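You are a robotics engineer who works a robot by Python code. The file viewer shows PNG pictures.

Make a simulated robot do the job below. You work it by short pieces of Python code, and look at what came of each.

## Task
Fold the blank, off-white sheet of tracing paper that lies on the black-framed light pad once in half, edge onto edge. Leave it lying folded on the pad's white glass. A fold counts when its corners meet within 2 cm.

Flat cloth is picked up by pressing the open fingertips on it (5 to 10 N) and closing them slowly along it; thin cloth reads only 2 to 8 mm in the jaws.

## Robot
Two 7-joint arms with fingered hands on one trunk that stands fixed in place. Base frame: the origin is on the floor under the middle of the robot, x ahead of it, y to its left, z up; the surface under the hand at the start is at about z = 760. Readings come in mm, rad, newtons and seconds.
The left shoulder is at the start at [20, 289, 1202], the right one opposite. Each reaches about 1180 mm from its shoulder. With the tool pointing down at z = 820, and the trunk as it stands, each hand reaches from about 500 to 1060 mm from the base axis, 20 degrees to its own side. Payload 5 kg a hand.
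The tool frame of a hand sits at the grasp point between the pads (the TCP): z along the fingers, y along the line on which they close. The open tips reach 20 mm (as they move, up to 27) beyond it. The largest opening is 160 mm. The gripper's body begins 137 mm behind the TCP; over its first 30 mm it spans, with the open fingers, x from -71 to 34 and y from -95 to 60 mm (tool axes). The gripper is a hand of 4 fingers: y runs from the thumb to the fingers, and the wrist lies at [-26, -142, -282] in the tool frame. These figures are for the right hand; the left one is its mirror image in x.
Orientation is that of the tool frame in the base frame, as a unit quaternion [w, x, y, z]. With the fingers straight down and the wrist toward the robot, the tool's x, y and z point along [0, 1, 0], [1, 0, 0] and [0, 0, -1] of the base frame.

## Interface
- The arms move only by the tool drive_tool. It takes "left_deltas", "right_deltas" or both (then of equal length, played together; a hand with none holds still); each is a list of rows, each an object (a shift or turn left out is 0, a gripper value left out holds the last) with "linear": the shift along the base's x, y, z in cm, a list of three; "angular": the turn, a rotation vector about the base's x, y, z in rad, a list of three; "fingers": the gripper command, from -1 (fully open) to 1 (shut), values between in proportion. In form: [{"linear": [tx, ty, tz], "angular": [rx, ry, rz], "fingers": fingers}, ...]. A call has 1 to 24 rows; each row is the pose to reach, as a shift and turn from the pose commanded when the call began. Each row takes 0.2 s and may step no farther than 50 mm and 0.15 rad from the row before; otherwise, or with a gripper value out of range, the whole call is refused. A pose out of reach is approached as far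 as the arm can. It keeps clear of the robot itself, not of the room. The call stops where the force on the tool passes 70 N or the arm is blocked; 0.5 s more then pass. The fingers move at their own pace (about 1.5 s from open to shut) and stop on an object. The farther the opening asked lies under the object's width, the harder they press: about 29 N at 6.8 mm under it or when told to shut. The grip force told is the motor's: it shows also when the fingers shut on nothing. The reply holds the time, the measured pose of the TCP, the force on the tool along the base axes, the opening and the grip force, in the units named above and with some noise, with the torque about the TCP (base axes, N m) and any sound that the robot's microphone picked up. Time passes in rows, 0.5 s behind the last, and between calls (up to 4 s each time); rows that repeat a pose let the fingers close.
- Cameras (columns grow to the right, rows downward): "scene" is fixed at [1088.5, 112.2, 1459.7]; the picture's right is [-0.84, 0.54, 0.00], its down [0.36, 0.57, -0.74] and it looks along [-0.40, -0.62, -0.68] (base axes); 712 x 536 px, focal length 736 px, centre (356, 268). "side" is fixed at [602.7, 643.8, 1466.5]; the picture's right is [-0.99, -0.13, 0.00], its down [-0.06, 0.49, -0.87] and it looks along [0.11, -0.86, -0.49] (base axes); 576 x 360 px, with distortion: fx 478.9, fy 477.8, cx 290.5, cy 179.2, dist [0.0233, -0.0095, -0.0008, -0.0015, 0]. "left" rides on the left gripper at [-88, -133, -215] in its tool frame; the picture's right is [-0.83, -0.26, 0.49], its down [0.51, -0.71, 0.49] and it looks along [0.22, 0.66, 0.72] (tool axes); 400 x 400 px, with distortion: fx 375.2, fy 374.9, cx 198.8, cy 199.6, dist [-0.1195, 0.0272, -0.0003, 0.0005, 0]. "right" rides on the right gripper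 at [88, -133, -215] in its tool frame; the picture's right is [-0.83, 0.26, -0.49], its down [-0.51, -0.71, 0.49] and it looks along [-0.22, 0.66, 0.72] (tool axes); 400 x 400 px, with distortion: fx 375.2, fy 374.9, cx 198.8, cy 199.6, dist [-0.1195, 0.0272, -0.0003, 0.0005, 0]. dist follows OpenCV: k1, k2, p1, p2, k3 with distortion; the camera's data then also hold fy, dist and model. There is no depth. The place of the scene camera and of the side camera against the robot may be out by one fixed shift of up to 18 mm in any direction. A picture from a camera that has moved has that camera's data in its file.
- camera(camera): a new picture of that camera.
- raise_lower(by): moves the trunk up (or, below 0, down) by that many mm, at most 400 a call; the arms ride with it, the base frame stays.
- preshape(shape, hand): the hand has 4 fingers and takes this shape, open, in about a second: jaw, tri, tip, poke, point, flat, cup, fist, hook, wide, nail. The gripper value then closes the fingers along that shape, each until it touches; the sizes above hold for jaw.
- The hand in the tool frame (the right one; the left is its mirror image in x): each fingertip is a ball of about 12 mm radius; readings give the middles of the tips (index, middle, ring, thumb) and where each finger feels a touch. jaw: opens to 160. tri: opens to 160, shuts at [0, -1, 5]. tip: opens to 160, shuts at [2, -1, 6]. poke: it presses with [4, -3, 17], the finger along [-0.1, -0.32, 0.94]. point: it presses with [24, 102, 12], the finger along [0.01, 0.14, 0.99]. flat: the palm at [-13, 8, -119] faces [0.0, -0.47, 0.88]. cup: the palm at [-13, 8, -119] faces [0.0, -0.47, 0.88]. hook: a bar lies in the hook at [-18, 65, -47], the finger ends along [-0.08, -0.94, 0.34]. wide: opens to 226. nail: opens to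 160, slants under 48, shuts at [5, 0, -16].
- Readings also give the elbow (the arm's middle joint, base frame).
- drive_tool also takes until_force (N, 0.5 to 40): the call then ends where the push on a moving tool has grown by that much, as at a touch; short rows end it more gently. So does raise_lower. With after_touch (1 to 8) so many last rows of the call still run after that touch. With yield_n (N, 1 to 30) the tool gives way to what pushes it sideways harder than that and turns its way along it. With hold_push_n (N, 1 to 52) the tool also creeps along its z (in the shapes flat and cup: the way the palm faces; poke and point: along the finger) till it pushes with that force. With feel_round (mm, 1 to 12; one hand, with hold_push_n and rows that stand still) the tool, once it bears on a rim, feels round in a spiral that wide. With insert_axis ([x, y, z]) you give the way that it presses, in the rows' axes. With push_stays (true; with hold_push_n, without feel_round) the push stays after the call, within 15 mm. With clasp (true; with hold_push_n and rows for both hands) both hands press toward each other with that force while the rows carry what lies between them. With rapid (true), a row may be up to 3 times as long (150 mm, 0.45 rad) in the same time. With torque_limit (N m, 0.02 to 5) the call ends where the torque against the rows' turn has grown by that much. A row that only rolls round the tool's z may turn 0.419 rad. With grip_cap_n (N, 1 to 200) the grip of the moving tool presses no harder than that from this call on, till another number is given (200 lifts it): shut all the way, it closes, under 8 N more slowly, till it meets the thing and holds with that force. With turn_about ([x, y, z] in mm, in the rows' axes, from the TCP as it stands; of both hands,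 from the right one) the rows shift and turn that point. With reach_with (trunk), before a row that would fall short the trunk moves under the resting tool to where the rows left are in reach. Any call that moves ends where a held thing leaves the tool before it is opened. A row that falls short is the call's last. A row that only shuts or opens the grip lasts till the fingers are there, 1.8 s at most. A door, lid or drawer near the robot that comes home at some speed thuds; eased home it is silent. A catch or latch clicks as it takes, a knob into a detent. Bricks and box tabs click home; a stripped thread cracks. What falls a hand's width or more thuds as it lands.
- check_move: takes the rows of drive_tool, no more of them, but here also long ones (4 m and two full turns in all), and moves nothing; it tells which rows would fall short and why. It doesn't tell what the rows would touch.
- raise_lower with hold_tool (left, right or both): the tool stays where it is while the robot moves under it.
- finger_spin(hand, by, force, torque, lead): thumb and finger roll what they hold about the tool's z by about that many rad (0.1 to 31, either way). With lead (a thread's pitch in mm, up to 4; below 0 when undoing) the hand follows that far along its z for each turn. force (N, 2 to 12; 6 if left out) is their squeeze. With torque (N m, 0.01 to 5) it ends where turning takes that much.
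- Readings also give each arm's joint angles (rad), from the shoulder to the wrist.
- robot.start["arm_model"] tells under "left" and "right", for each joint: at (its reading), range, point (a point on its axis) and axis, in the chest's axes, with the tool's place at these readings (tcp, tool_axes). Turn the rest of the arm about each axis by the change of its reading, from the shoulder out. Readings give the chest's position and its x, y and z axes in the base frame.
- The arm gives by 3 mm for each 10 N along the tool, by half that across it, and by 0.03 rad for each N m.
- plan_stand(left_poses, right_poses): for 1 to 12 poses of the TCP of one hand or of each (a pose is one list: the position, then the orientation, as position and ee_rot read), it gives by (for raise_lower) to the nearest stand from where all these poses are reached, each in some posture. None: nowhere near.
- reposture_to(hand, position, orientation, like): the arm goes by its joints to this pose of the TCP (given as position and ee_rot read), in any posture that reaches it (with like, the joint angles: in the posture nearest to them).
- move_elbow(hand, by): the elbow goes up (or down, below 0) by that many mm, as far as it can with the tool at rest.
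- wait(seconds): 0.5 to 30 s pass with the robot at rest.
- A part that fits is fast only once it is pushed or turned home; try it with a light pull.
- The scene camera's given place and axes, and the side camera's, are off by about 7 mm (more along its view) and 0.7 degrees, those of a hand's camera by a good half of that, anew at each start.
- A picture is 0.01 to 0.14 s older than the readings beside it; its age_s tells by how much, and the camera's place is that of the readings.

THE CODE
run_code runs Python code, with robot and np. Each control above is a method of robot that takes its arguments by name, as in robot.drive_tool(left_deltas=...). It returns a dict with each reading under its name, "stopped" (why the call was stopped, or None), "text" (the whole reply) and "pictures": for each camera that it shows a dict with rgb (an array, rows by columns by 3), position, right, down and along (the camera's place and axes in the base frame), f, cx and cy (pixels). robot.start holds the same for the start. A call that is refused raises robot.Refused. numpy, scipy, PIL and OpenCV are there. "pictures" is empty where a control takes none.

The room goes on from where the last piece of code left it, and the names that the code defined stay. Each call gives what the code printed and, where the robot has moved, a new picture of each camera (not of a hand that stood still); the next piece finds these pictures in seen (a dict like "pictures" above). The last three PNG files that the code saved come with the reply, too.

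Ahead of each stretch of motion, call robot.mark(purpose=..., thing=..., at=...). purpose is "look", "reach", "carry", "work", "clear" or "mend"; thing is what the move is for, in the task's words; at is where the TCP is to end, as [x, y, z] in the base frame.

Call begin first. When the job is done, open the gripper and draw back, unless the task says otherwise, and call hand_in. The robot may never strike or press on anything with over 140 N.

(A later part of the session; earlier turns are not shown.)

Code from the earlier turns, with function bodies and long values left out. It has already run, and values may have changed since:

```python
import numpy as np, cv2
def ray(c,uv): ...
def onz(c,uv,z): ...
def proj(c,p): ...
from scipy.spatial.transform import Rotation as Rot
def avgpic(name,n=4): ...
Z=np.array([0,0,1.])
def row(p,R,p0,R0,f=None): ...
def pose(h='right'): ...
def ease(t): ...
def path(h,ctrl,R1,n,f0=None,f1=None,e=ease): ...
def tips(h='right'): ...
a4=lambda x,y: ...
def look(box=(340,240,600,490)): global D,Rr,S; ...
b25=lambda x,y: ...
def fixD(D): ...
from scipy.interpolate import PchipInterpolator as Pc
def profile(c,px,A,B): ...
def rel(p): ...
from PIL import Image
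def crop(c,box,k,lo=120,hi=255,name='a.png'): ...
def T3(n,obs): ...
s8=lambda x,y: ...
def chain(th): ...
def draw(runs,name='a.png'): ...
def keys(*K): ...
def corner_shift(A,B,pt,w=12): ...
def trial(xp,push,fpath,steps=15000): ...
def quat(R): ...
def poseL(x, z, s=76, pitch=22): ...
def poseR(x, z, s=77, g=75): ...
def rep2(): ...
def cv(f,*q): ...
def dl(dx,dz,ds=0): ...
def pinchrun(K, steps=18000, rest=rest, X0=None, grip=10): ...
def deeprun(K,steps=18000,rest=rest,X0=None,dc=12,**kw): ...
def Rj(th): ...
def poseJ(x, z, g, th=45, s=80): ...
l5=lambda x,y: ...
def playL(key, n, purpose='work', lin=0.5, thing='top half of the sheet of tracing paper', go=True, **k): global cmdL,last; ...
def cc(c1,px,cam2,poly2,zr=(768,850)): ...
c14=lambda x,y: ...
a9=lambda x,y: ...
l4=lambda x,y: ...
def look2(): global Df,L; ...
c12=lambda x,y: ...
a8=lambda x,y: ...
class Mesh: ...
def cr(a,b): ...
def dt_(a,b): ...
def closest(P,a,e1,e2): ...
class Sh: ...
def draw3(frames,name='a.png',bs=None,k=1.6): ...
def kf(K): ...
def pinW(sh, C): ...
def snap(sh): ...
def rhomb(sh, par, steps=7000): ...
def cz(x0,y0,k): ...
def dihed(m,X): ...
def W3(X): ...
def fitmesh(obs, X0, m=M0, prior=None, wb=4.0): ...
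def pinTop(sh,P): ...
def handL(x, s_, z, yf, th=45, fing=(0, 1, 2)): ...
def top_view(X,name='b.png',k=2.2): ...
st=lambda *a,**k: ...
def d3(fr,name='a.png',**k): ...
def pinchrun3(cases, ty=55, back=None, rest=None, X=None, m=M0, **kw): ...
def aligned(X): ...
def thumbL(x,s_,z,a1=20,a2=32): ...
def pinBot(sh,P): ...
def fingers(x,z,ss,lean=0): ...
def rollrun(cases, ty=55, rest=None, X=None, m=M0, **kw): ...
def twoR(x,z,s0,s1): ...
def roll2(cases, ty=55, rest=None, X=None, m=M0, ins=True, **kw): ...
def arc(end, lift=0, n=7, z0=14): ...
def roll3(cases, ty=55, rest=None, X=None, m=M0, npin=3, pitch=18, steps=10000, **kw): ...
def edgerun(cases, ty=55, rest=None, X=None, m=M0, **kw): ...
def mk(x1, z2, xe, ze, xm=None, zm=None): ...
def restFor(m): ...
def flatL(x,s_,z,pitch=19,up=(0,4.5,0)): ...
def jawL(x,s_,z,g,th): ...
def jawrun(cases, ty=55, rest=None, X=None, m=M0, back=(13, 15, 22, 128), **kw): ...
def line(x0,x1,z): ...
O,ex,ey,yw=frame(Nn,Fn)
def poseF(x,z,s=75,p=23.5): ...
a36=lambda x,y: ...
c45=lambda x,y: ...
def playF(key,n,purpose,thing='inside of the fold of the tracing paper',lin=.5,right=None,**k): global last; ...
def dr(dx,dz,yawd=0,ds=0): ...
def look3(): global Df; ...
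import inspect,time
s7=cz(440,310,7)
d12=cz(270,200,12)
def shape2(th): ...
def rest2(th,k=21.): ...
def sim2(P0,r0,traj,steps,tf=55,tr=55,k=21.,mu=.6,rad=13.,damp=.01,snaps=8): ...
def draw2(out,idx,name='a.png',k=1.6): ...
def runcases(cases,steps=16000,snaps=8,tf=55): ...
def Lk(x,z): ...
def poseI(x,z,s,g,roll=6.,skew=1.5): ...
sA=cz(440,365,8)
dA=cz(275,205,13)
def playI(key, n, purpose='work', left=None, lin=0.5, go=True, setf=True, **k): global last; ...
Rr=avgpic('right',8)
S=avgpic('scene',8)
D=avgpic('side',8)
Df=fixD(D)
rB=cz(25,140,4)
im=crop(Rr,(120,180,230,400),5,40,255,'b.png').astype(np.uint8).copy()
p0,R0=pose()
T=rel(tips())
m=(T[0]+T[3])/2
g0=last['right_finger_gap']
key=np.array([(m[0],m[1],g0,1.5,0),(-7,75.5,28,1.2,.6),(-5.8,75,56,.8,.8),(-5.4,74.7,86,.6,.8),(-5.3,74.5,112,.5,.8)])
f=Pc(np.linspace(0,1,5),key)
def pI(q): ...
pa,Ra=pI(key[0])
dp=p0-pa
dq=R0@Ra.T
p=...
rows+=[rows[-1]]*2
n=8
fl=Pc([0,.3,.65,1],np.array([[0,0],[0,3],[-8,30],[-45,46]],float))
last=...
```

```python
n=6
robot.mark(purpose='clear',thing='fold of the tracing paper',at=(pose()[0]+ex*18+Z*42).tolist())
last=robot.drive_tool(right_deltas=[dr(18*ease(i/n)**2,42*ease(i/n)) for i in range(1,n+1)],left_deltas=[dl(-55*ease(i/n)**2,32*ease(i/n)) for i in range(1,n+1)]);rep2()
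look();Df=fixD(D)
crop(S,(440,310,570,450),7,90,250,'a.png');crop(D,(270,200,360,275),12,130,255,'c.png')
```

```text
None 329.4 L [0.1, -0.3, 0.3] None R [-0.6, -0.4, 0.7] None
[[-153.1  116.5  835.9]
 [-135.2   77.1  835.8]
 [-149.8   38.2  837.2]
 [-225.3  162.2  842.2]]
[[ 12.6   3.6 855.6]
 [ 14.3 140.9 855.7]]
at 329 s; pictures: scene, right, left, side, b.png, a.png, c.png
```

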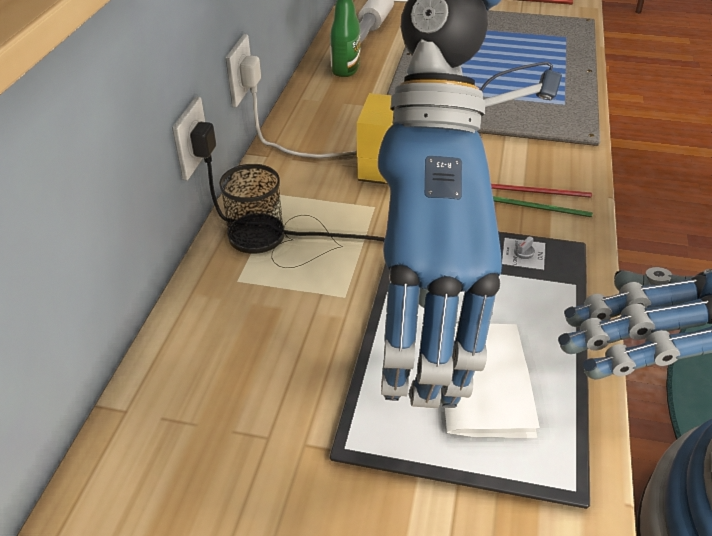

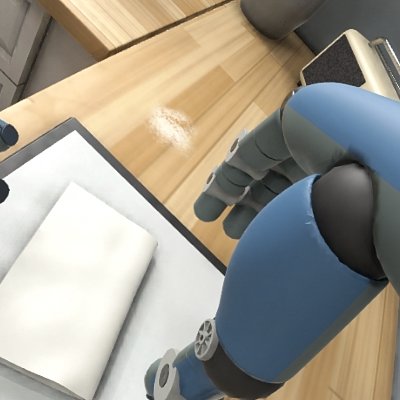

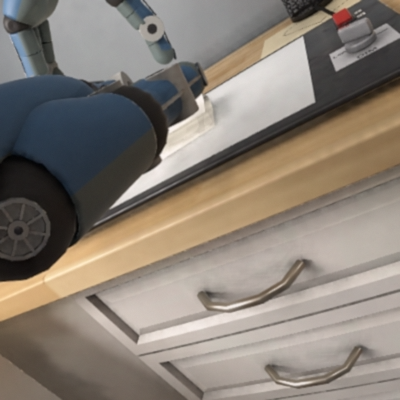

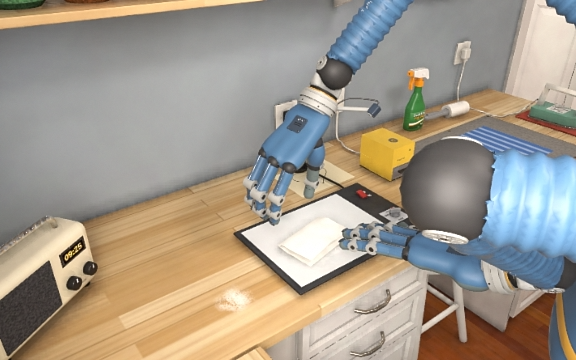

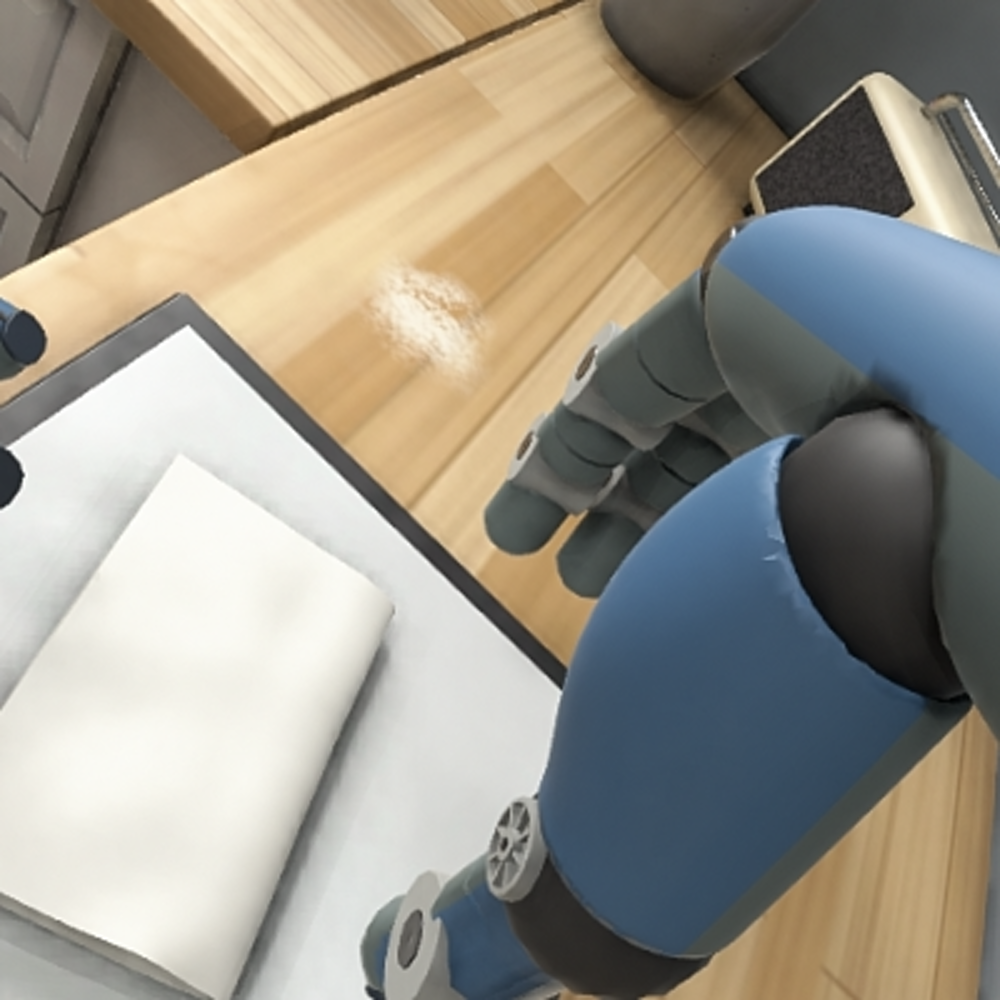

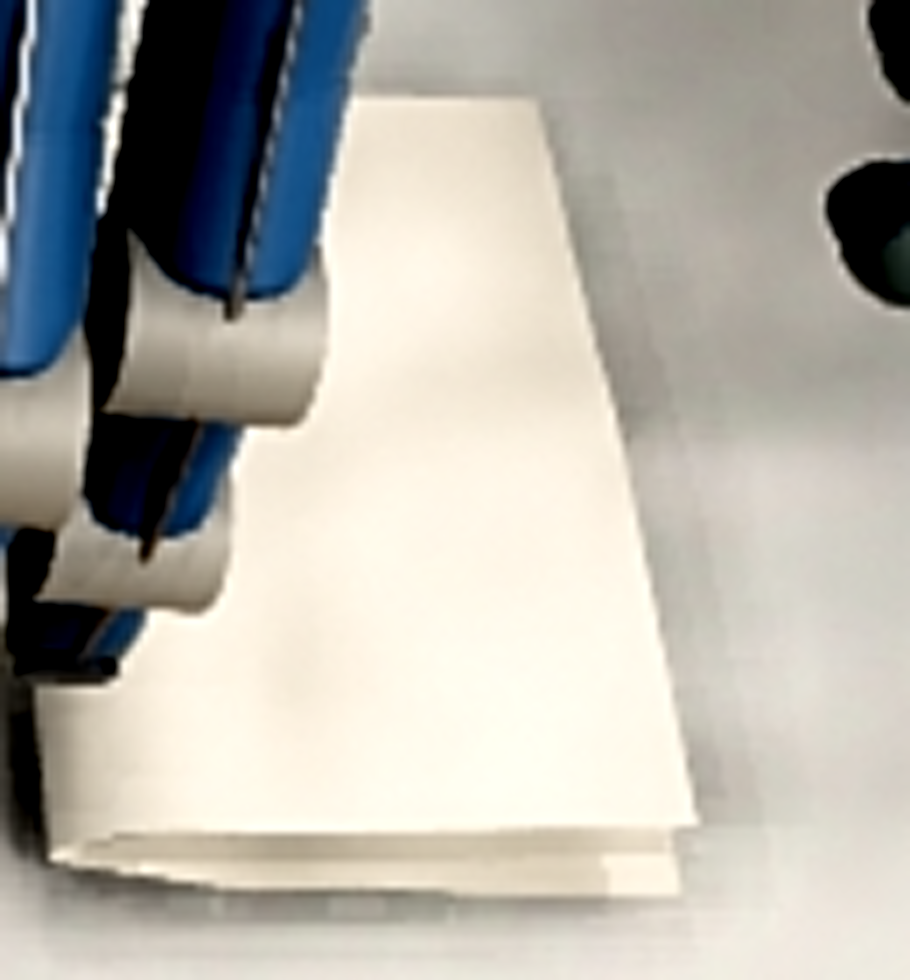

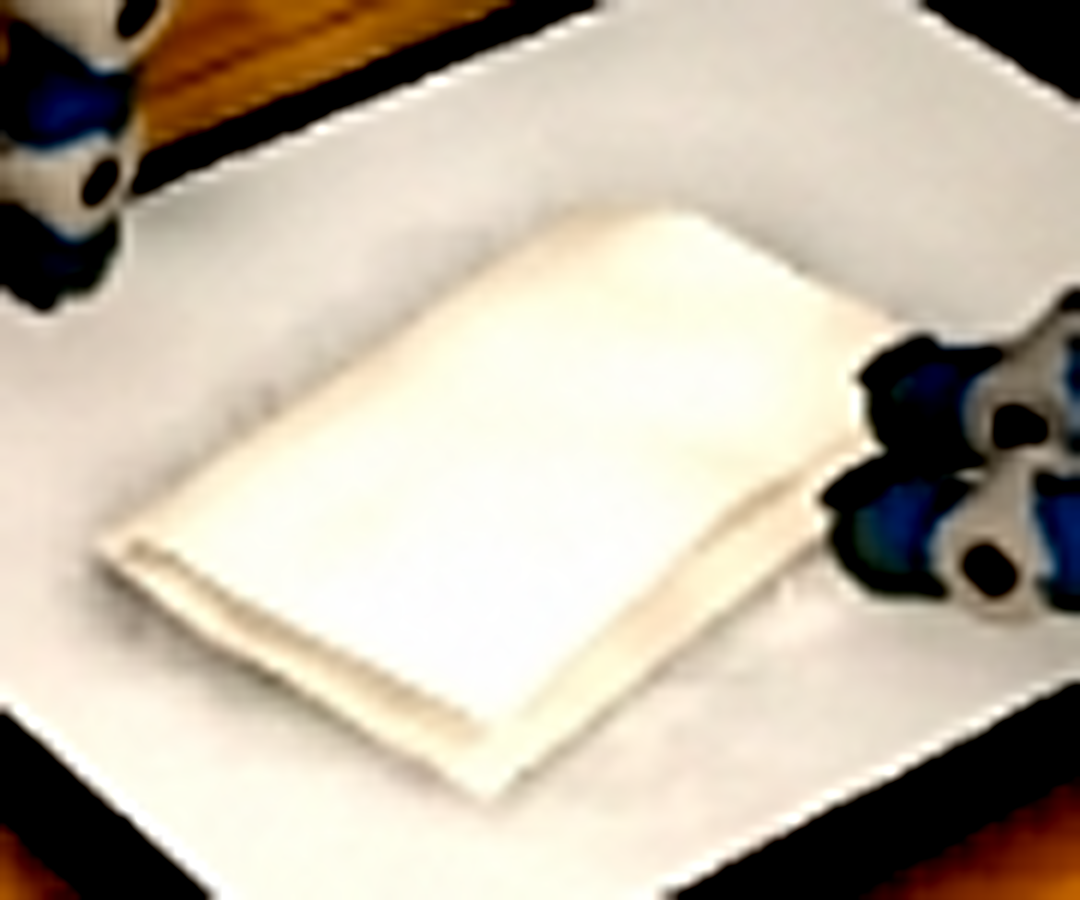

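```python
Lr=avgpic('left',10);S=avgpic('scene',8);D=avgpic('side',8);Df=fixD(D);Rr=avgpic('right',6)
crop(Lr,(150,80,230,165),12,90,240,'b.png')
crop(S,(500,415,550,445),20,170,255,'a.png');crop(D,(295,250,325,272),30,200,255,'c.png')
print(rel(Lr['position']))
```

```text
[[-485.6  184.4  880.4]]
at 329 s; pictures: b.png, a.png, c.png
```

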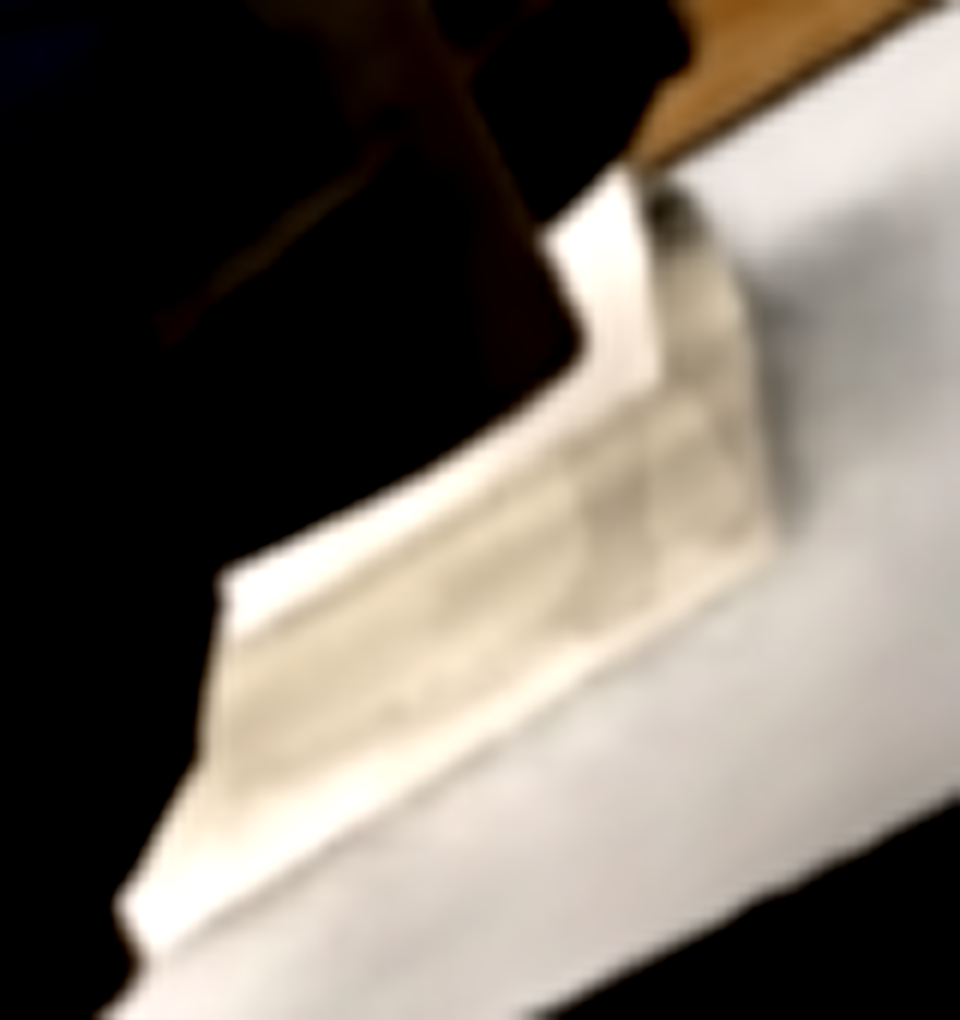

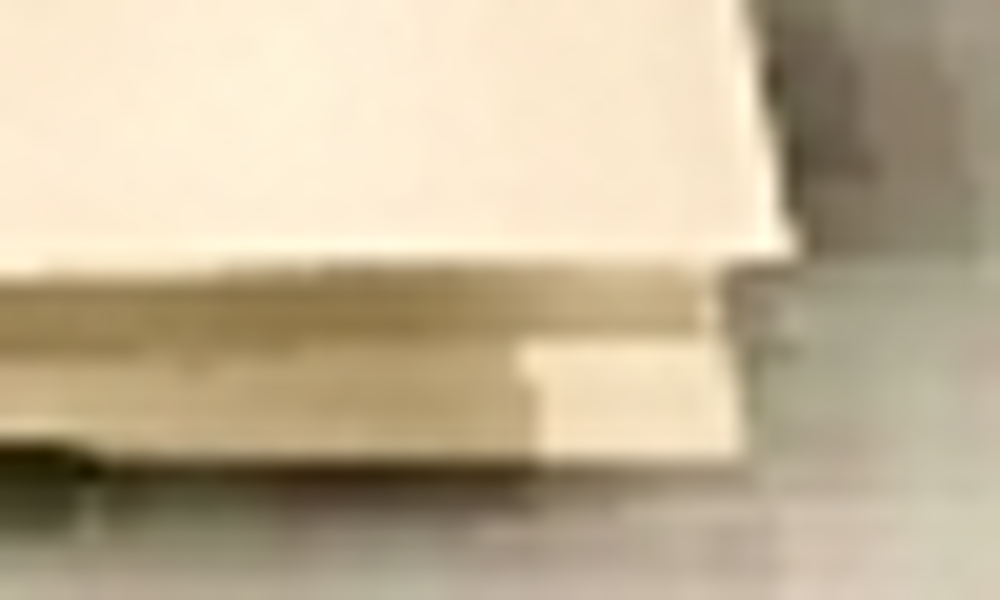

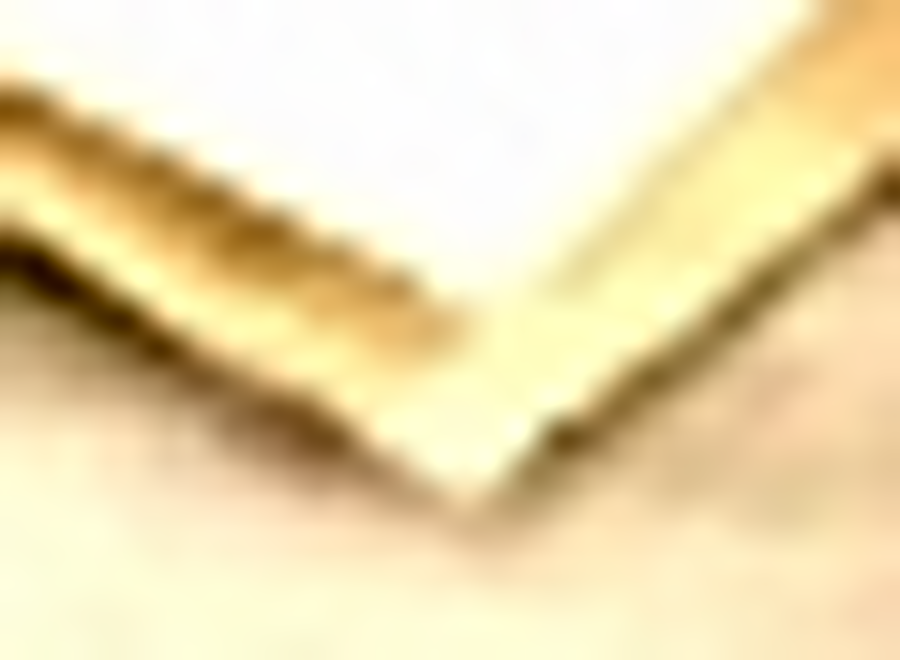

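```python
s20=cz(500,415,20);d30=cz(295,250,30);l12=cz(150,80,12)
nt=T3('near top',[(S,s20((803,258))),(Df,d30((490,325)))])
nb=T3('near bot',[(S,s20((748,462))),(Df,d30((472,512)))])
print('near',rel(nt)-rel(nb),np.linalg.norm(nt-nb))
T3('near top R',[(S,s20((803,258))),(Rr,b25(181,453))])
ft=T3('far top',[(S,s7((538,98))),(Lr,l12((665,385)))])
for z in (771.5,772.5,774,775.5):
    fb=onz(Lr,l12((782,548)),z);print(z,rel(fb).round(1),(rel(ft)-rel(fb)).round(1),np.linalg.norm(ft-fb).round(1))
for x in (-92,-95,-98):
    o,v=ray(Lr,l12((782,548)));fb=o+v*(x-rel(o)[0,0])/(v@ex);print(x,rel(fb).round(1),(rel(ft)-rel(fb)).round(1),np.linalg.norm(ft-fb).round(1))
```

```text
near top [-92.4   1.8 790.6] [0.8 0.8]
near bot [-92.    0.6 773.5] [0.7 0.7]
near [[-0.4  1.2 17.1]] 17.196480529094796
near top R [-91.2   5.5 787.3] [2.8 2.8]
far top [-102.7  151.9  792.9] [2.3 2.3]
771.5 [[-95.3 149.7 771.5]] [[-7.4  2.2 21.4]] 22.8
772.5 [[-98.9 150.  772.5]] [[-3.8  1.9 20.4]] 20.9
774 [[-104.3  150.5  774. ]] [[ 1.5  1.4 18.9]] 19.0
775.5 [[-109.6  150.9  775.5]] [[ 6.9  0.9 17.4]] 18.8
-92 [[-92.  149.4 770.6]] [[-10.7   2.5  22.3]] 24.9
-95 [[-95.  149.6 771.4]] [[-7.7  2.2 21.5]] 23.0
-98 [[-98.  149.9 772.3]] [[-4.7  2.  20.7]] 21.3
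at 329 s; pictures: none, as the robot has not moved
```

```python
def onx(c,q,x):
    o,v=ray(c,q);return rel(o+v*(x-rel(o)[0,0])/(v@ex))[0].round(1)
print('spine',onx(Lr,l12((690,190)),2),'B',onx(Lr,l12((625,165)),-32),'K',onx(Lr,l12((750,310)),-28))
T3('far B',[(Lr,l12((625,165))),(Df,d12((685,208)))])
T3('far B',[(Lr,l12((625,165))),(Rr,b25(165,968))])
T3('far spine',[(Lr,l12((690,190))),(Df,d12((572,212)))])
T3('far spine',[(Lr,l12((690,190))),(Rr,b25(226,1004))])
ns=T3('near spine',[(S,s7((50,858))),(Df,d12((95,548))),(Rr,b25(395,610))])
A0=ns.copy();B0=nb.copy()
print(profile(S,[s7(q) for q in [(50,858),(85,842),(120,835),(200,830),(300,832),(400,832),(500,830),(600,827),(697,825)]],A0,B0).round(1).tolist())
print(profile(S,[s7(q) for q in [(130,875),(220,888),(400,892),(680,893)]],A0,B0).round(1).tolist())
for z in (778,783):print(z,[rel(onz(Rr,b25(*q),z))[0,:2].round(1).tolist() for q in [(395,610),(365,675),(330,750),(298,830),(262,915),(232,995)]])
crop(Rr,(0,170,170,400),4.5,170,255,'b.png');crop(S,(440,410,550,445),10,150,255,'a.png');crop(D,(270,205,360,275),12,200,255,'c.png')
```

```text
spine [  2.  154.9 783.1] B [-32.  153.  795.7] K [-28.  154.8 775.4]
far B [-36.7 154.3 798.1] [1.8 1.8]
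far B [-27.4 155.8 794.4] [3.1 3.1]
far spine [ -8.2 156.  786. ] [1. 1.]
far spine [ -4.4 157.8 784. ] [2.5 2.5]
near spine [  8.   12.4 779.5] [1.3 1.  0.8]
[[1.3, 778.8], [6.4, 783.4], [11.6, 785.6], [23.9, 787.6], [39.3, 788.1], [54.7, 789.0], [70.0, 790.5], [85.2, 792.2], [99.9, 793.7]]
[[14.2, 775.0], [28.6, 772.4], [56.8, 773.1], [100.2, 775.6]]
778 [[8.8, 12.3], [5.8, 42.9], [2.5, 74.6], [1.1, 104.1], [-0.9, 132.6], [-1.6, 156.6]]
783 [[6.9, 15.6], [3.9, 45.7], [0.7, 76.9], [-0.7, 105.8], [-2.7, 133.8], [-3.3, 157.4]]
at 329 s; pictures: b.png, a.png, c.png
```

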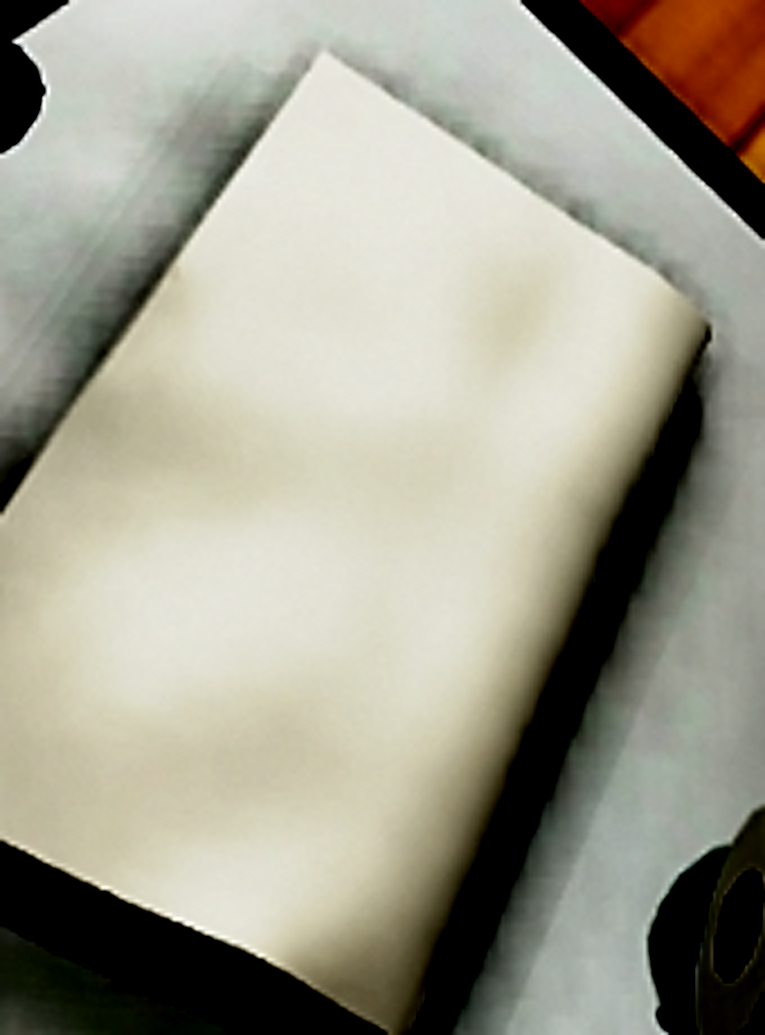

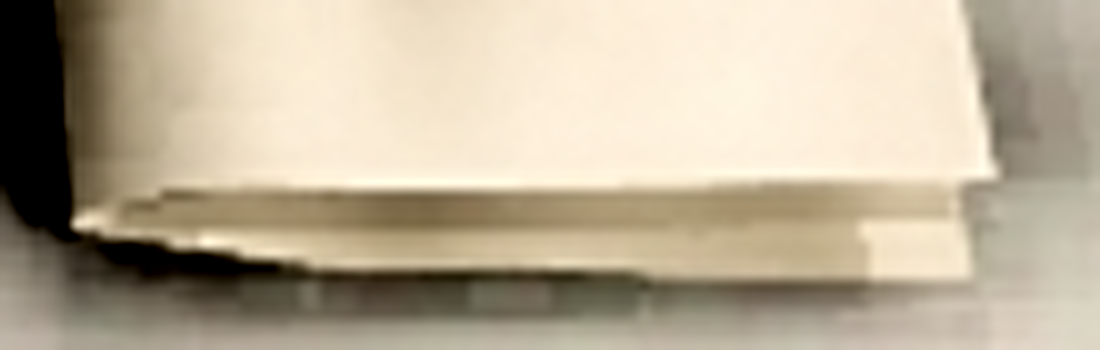

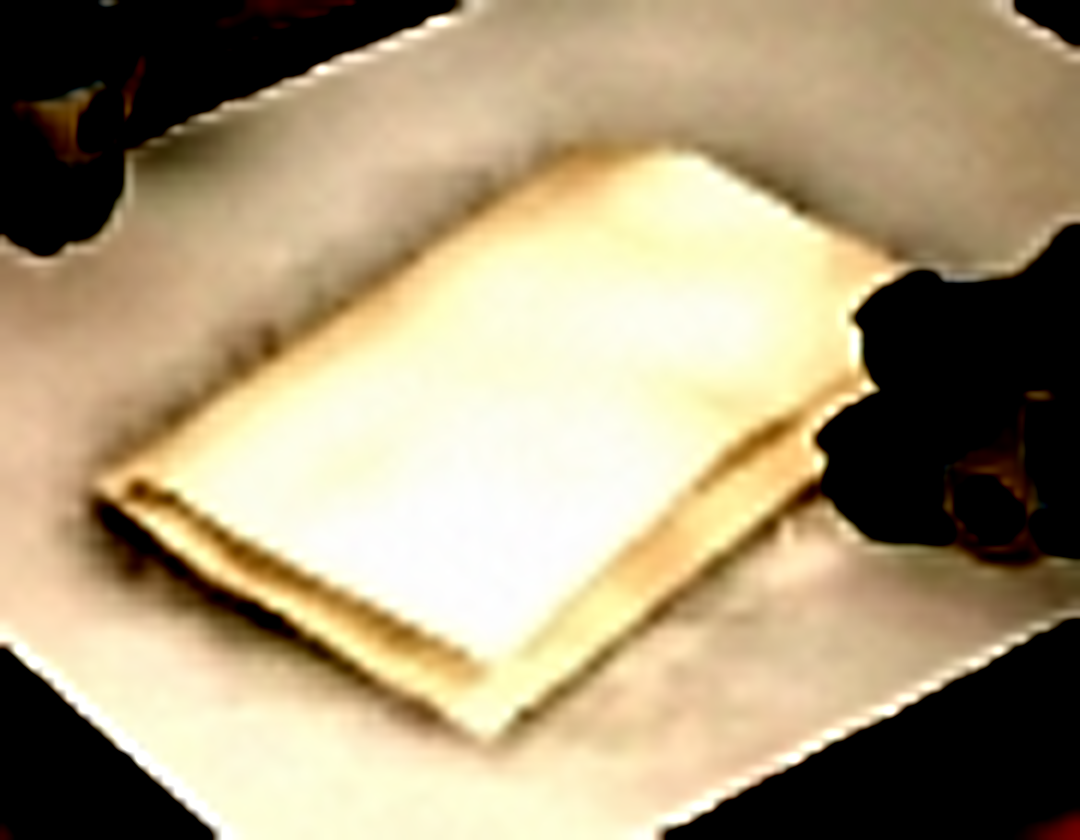

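```python
def shapeN(th):
    N=len(th)+1;a=np.radians(np.r_[0,np.cumsum(th)]);P=np.vstack([[0,0],np.cumsum(200/N*np.stack([np.cos(a),np.sin(a)],1),0)]);P[:,0]-=100;P[:,1]+=.5;return P
def WN(N):
    w=np.full(N+1,.048/N);w[[0,-1]]/=2;return w
def restN(th,EI=350.):
    N=len(th)+1;k=EI*N/200;P=shapeN(th);r=np.radians(np.array(th,float));w=WN(N);i0=1+np.nonzero(th)[0][0]
    for i in range(i0,N): r[i-1]-=(w[i+1:]*(P[i,0]-P[i+1:,0])).sum()/k
    return r
def simN(P0,r0,traj,steps,tf,tr,EI=350.,mu=.6,rad=13.,damp=.012,snaps=10,thick=1.2):
    X=np.array(P0,float).copy();B,N=len(X),X.shape[1]-1;H=N//2;L=200/N;k=EI/L;w=WN(N);V=np.zeros_like(X);r=np.array(r0,float).copy();dt=.22
    tf=np.radians(np.broadcast_to(tf,(B,)))[:,None];tr=np.radians(np.broadcast_to(tr,(B,)))[:,None]
    gs=np.zeros((B,N+1));bs=None;thp=r.copy();out=[];bi=np.arange(B)[:,None];ls=np.zeros((B,H))
    for it in range(steps):
        e=X[:,1:]-X[:,:-1];l=np.hypot(e[...,0],e[...,1]);t=e/l[...,None];n=np.stack([-t[...,1],t[...,0]],-1);F=np.zeros_like(X)
        f=t*(5*(l-L))[...,None];F[:,:-1]+=f;F[:,1:]-=f
        a=np.arctan2(t[...,1],t[...,0]);th=np.diff(a,axis=1);th+=2*np.pi*np.round((thp-th)/(2*np.pi));thp=th
        r=np.where(th-r>tf,th-tf,r);r=np.where(r-th>tr,th+tr,r)
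        M=k*(th-r)+np.maximum(th-3.07,0)*60;Ms=np.zeros((B,N));Ms[:,:-1]+=M;Ms[:,1:]-=M
        f=n*(Ms/l)[...,None];F[:,1:]+=f;F[:,:-1]-=f
        Ng=np.maximum(0,.5-X[...,1])*6;F[...,1]+=Ng-w;gs=np.clip(gs+V[...,0]*dt*2,-mu*Ng,mu*Ng);F[...,0]-=gs
        Pt=X[:,H+1:];d=Pt[:,:,None]-X[:,None,:H];u=np.clip((d*t[:,None,:H]).sum(-1)/l[:,None,:H],0,1);dd=d-u[...,None]*e[:,None,:H];j=(dd**2).sum(-1).argmin(2)
        u=np.take_along_axis(u,j[...,None],2)[...,0];nn=n[bi,j];tt=t[bi,j];dv=Pt-X[bi,j]-u[...,None]*e[bi,j];h=(dv*nn).sum(-1);Nn=np.where(np.abs((dv*tt).sum(-1))<4,np.clip(thick-h,0,4),0)*3
        vr=((V[:,H+1:]-V[bi,j]*(1-u)[...,None]-V[bi,j+1]*u[...,None])*tt).sum(-1);ls=np.clip(ls+vr*dt*1.,-mu*Nn,mu*Nn);f=nn*Nn[...,None]-tt*ls[...,None]
        F[:,H+1:]+=f;np.add.at(F,(bi,j),-f*(1-u)[...,None]);np.add.at(F,(bi,j+1),-f*u[...,None])
        if it%10==0:C0=traj(it/steps);vb=(traj((it+10)/steps)-C0)/(10*dt)
        C=C0+vb*dt*(it%10)
        d=C[:,:,None]-X[:,None,:-1];u=np.clip((d*t[:,None]).sum(-1)/l[:,None],0,1);dv=u[...,None]*e[:,None]-d;ld=np.hypot(dv[...,0],dv[...,1]);nb=dv/ld[...,None];tb=np.stack([-nb[...,1],nb[...,0]],-1);Nb=np.maximum(rad-ld,0)*2
        vr=((V[:,None,:-1]*(1-u)[...,None]+V[:,None,1:]*u[...,None]-vb[:,:,None])*tb).sum(-1)
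        if bs is None:bs=np.zeros_like(Nb)
        bs=np.clip(bs+vr*dt*1.,-mu*Nb,mu*Nb);f=nb*Nb[...,None]-tb*bs[...,None];F[:,:-1]+=(f*(1-u)[...,None]).sum(1);F[:,1:]+=(f*u[...,None]).sum(1)
        V+=dt*(F-damp*V);X+=dt*V
        if (it+1)%(steps//snaps)==0:out.append((X.copy(),C.copy(),np.degrees(th),np.degrees(r)))
    return out
def runN(cases,steps=20000,snaps=10):
    P0=[shapeN(c['th']) for c in cases];r0=[restN(c['th']) for c in cases];nb=len(cases[0]['B'])
    ts=np.linspace(0,1,401);TR=np.zeros((401,len(cases),nb,2))
    for b,c in enumerate(cases):
        for j,key in enumerate(c['B']):
            key=np.array(key,float)
            for d in (0,1):TR[:,b,j,d]=np.interp(ts,key[:,0],key[:,1+d])
    def traj(t):
        x=min(t,1)*400;i=min(int(x),399);return TR[i]+(TR[i+1]-TR[i])*(x-i)
    return simN(P0,r0,traj,steps,np.array([c['tf'] for c in cases]),np.array([c['tr'] for c in cases]),snaps=snaps)
def drawN(out,idx,name='a.png',k=.95):
    w,h=int(160*k),int(70*k);im=np.full((h*len(idx),w*len(out),3),255,np.uint8)
    for a,b in enumerate(idx):
        for c,(X,C,_,_) in enumerate(out):
            g=lambda p:(int((c*w+(p[0]+135)*k)*16),int((a*h+h-4-p[1]*k)*16));N=X.shape[1]-1
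            cv2.line(im,g((-135,0)),g((22,0)),(170,170,170),1,cv2.LINE_AA,4)
            for i in range(N):cv2.line(im,g(X[b,i]),g(X[b,i+1]),(200,0,0) if i>=N//2 else (0,0,200),1,cv2.LINE_AA,4)
            for q in C[b]:
                if q[1]<55 and q[0]>-130:cv2.circle(im,g(q),int(12.5*k*16),(0,140,0),1,cv2.LINE_AA,4)
    Image.fromarray(im).save(name)
# before the last ironing, 18 segments
N0=[0,0,0,0,2,30,7,2,91,30,22,4,-3,-4,-1,0,0];F0_=[0,0,0,0,5,25,14,4,110,0,0,34,-3,-1,0,0,0]
for th in (N0,F0_):print(shapeN(th)[[6,9,10,12,18]].round(0).tolist())
cases=[]
for nm,th,xi in (('N',N0,-15),('F',F0_,-8)):
    for ty in (12,18,25,35):
        cases.append(dict(n=(nm,ty),th=th,tf=ty,tr=ty,B=[[(0,-21,60),(.15,-21,48),(.25,-21,42),(.33,-15,31),(.4,min(xi,-11),21),(.5,xi,13),(.55,xi,13),(.72,xi,55),(1,xi,70)],[(0,-80,52),(.14,-77,13.5),(.36,-77,13.5),(.44,-77,16),(.65,-77,16),(.8,-77,60),(1,-77,70)]]))
out=runN(cases,24000);X,_,th,r=out[-1]
for b,c in enumerate(cases):print(c['n'],(X[b,-1]-X[b,0]).round(0),th[b,3:14].round(0))
drawN(out[:7]+[out[-1]],range(8))
```

```text
[[-33.0, 1.0], [-7.0, 21.0], [-14.0, 29.0], [-36.0, 32.0], [-102.0, 29.0]]
[[-33.0, 1.0], [-8.0, 23.0], [-19.0, 27.0], [-39.0, 35.0], [-105.0, 25.0]]
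('N', 12) [-0.  1.] [ -1.   0.  12.   3.  -2. 161.  12.   7.   1.  -5.  -5.]
('N', 18) [0. 1.] [ -2.  -1.  19.   2.  -4. 152.  15.  16.  -0.  -6.  -6.]
('N', 25) [0. 1.] [ -2.  -1.  25.   1.  -5. 144.  23.  16.  -1.  -7.  -7.]
('N', 35) [0. 1.] [ -2.  -1.  26.   2.  -3. 136.  25.  18.   0.  -6.  -7.]
('F', 12) [1. 9.] [ -1.   2.  11.   7.   3. 160.  -6.  -4.  31.  -5.  -2.]
('F', 18) [-1.  1.] [ -2.   2.  21.   9.   0. 155.  -5.  -4.  30.  -6.  -3.]
('F', 25) [-2.  1.] [ -2.   3.  22.  10.  -0. 149.  -4.  -4.  31.  -6.  -3.]
('F', 35) [-2.  1.] [ -1.   3.  23.  11.   1. 140.  -3.  -2.  32.  -5.  -2.]
at 329 s; pictures: a.png
```

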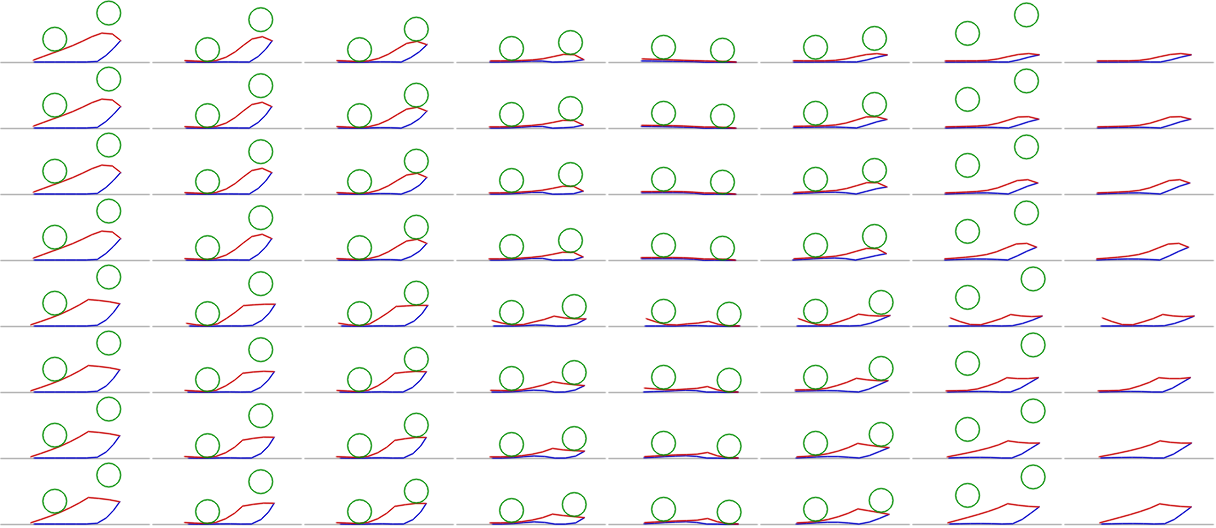

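```python
src=inspect.getsource(simN).replace("def simN(P0,r0,traj,steps,tf,tr,","def simN(P0,r0,traj,steps,tf,tr,").replace("tr=np.radians(np.broadcast_to(tr,(B,)))[:,None]","hd=np.broadcast_to(tr,(B,))[:,None]").replace("r=np.where(th-r>tf,th-tf,r);r=np.where(r-th>tr,th+tr,r)","r=np.clip(r,(th-tf)/hd,(th+tf)/hd)")
exec(src)
cases=[]
for nm,th,xi in (('N',N0,-15),('F',F0_,-8)):
    for ty,hd in ((15,1.15),(20,1.17),(20,1.22),(25,1.15),(25,1.2),(30,1.15),(20,1.1)):
        cases.append(dict(n=(nm,ty,hd),th=th,tf=ty,tr=hd,B=[[(0,-21,60),(.15,-21,48),(.25,-21,42),(.33,-15,31),(.4,min(xi,-11),21),(.5,xi,13),(.55,xi,13),(.72,xi,55),(1,xi,70)],[(0,-80,52),(.14,-77,13.5),(.36,-77,13.5),(.44,-77,16),(.65,-77,16),(.8,-77,60),(1,-77,70)]]))
out=runN(cases,24000);X,_,th,r=out[-1]
for b,c in enumerate(cases):print(c['n'],(X[b,-1]-X[b,0]).round(0),th[b,3:14].round(0))
drawN(out[:7]+[out[-1]],range(14))
```

```text
('N', 15, 1.15) [-4. 13.] [ -0.   2.  16.   7.  24. 116.   6.  16.   4.  -3.  -4.]
('N', 20, 1.17) [-1.  1.] [ -1.   1.  20.   6.  11. 121.  18.  20.   3.  -4.  -5.]
('N', 20, 1.22) [-2. 28.] [ -0.   2.  20.   7.  12. 102.  18.  20.   4.  -3.  -4.]
('N', 25, 1.15) [-0.  1.] [ -1.   1.  25.   4.  -1. 129.  23.  19.   2.  -5.  -5.]
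('N', 25, 1.2) [-0.  1.] [ -1.   1.  25.   6.   0. 124.  23.  21.   3.  -4.  -5.]
('N', 30, 1.15) [-0.  1.] [ -1.   1.  28.   4.  -1. 124.  27.  19.   2.  -5.  -5.]
('N', 20, 1.1) [-0.  1.] [ -2.  -0.  20.   3.   9. 138.  15.  18.   1.  -6.  -6.]
('F', 15, 1.15) [-4. 10.] [ -0.   5.  18.  12.  20. 115.   0.  -0.  34.  -3.  -1.]
('F', 20, 1.17) [-3.  2.] [ -0.   5.  23.  14.   4. 126.   9.  -0.  34.  -3.  -3.]
('F', 20, 1.22) [-5. 27.] [ -0.   5.  22.  14.  14. 102.   1.   0.  34.  -3.  -1.]
('F', 25, 1.15) [-2.  1.] [ -0.   4.  24.  13.   3. 132.  -1.  -1.  33.  -4.  -2.]
('F', 25, 1.2) [-3.  1.] [ -0.   5.  25.  14.   4. 127.  -0.  -0.  34.  -3.  -1.]
('F', 30, 1.15) [-3.  1.] [ -0.   5.  24.  13.   3. 128.  -1.  -1.  33.  -3.  -1.]
('F', 20, 1.1) [-2.  1.] [ -1.   3.  23.  11.   6. 140.  -3.  -3.  32.  -5.  -4.]
at 329 s; pictures: a.png
```

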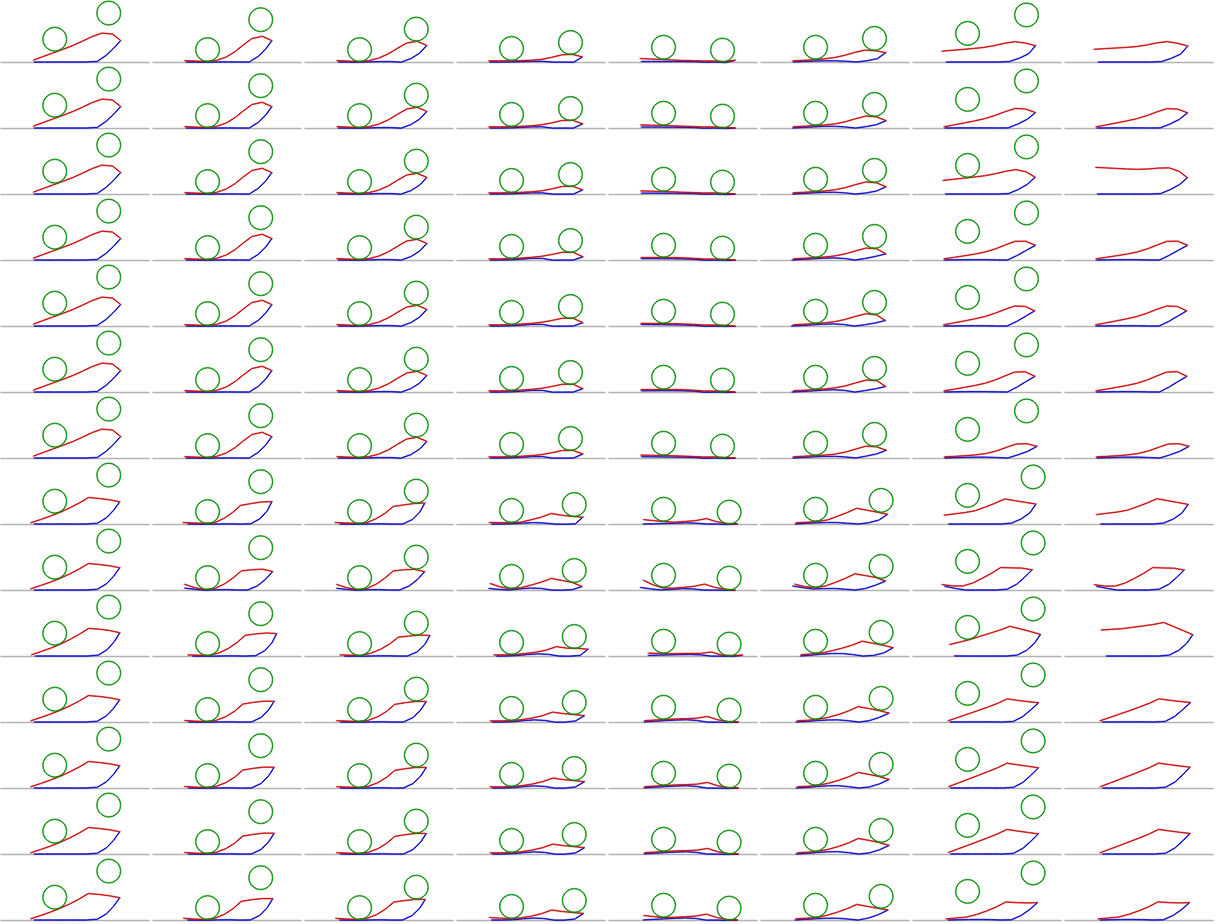

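```python
def poseP(x,z,s,g,skew,pit=.8,roll=6.):
    p,R=poseI(x,z,s,g,roll,skew);c=O+ex*x+ey*s+Z*z;Rx=Rot.from_rotvec(ex*np.radians(pit)).as_matrix();return c+Rx@(p-c),Rx@R
p1,R1=poseP(-9,812,118.5,40,-3);p2,_=poseP(-6,788,118.5,40,-3)
p0,R0=pose();g0=last['right_finger_gap'];rows=path('right',[p1+Z*22,p1],R1,9,1-g0/80,.5,e=lambda t:.25*t+.75*ease(t))
for i in range(1,6):rows.append(row(p1+(p2-p1)*(1-(1-i/5)**1.6),R1,p0,R0,.5))
robot.mark(purpose='reach',thing='fold of the tracing paper',at=p2.tolist())
last=robot.drive_tool(right_deltas=rows);rep2();print(last['right_finger_gap'])
look();Df=fixD(D)
im=crop(Rr,(120,180,230,400),5,40,255,'b.png').astype(np.uint8).copy()
for T in tips()[[0,3]]:
    q=proj(Rr,np.r_[T[:2],773])[0];cv2.circle(im,(int((q[0]-120+.5)*5),int((q[1]-180+.5)*5)),4,(0,255,0),-1)
for s in range(0,161,10):
    q=proj(Rr,O+ey*s+Z*773)[0];cv2.circle(im,(int((q[0]-120+.5)*5),int((q[1]-180+.5)*5)),3,(0,0,255),-1)
Image.fromarray(im).save('b.png')
```

```text
None 332.6 L [0.3, 0.0, -0.1] None R [-0.4, 0.9, 1.2] [None, None, None, [6.3, -39.1, 21.0]]
[[-153.2  116.6  835.8]
 [-135.3   77.1  835.7]
 [-149.9   38.2  837.1]
 [-225.3  162.2  842.1]]
[[ -4.1  86.  786.7]
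 [ -7.7 152.2 788.5]]
40.6
at 333 s; pictures: scene, right, side, a.png, c.png, b.png
```

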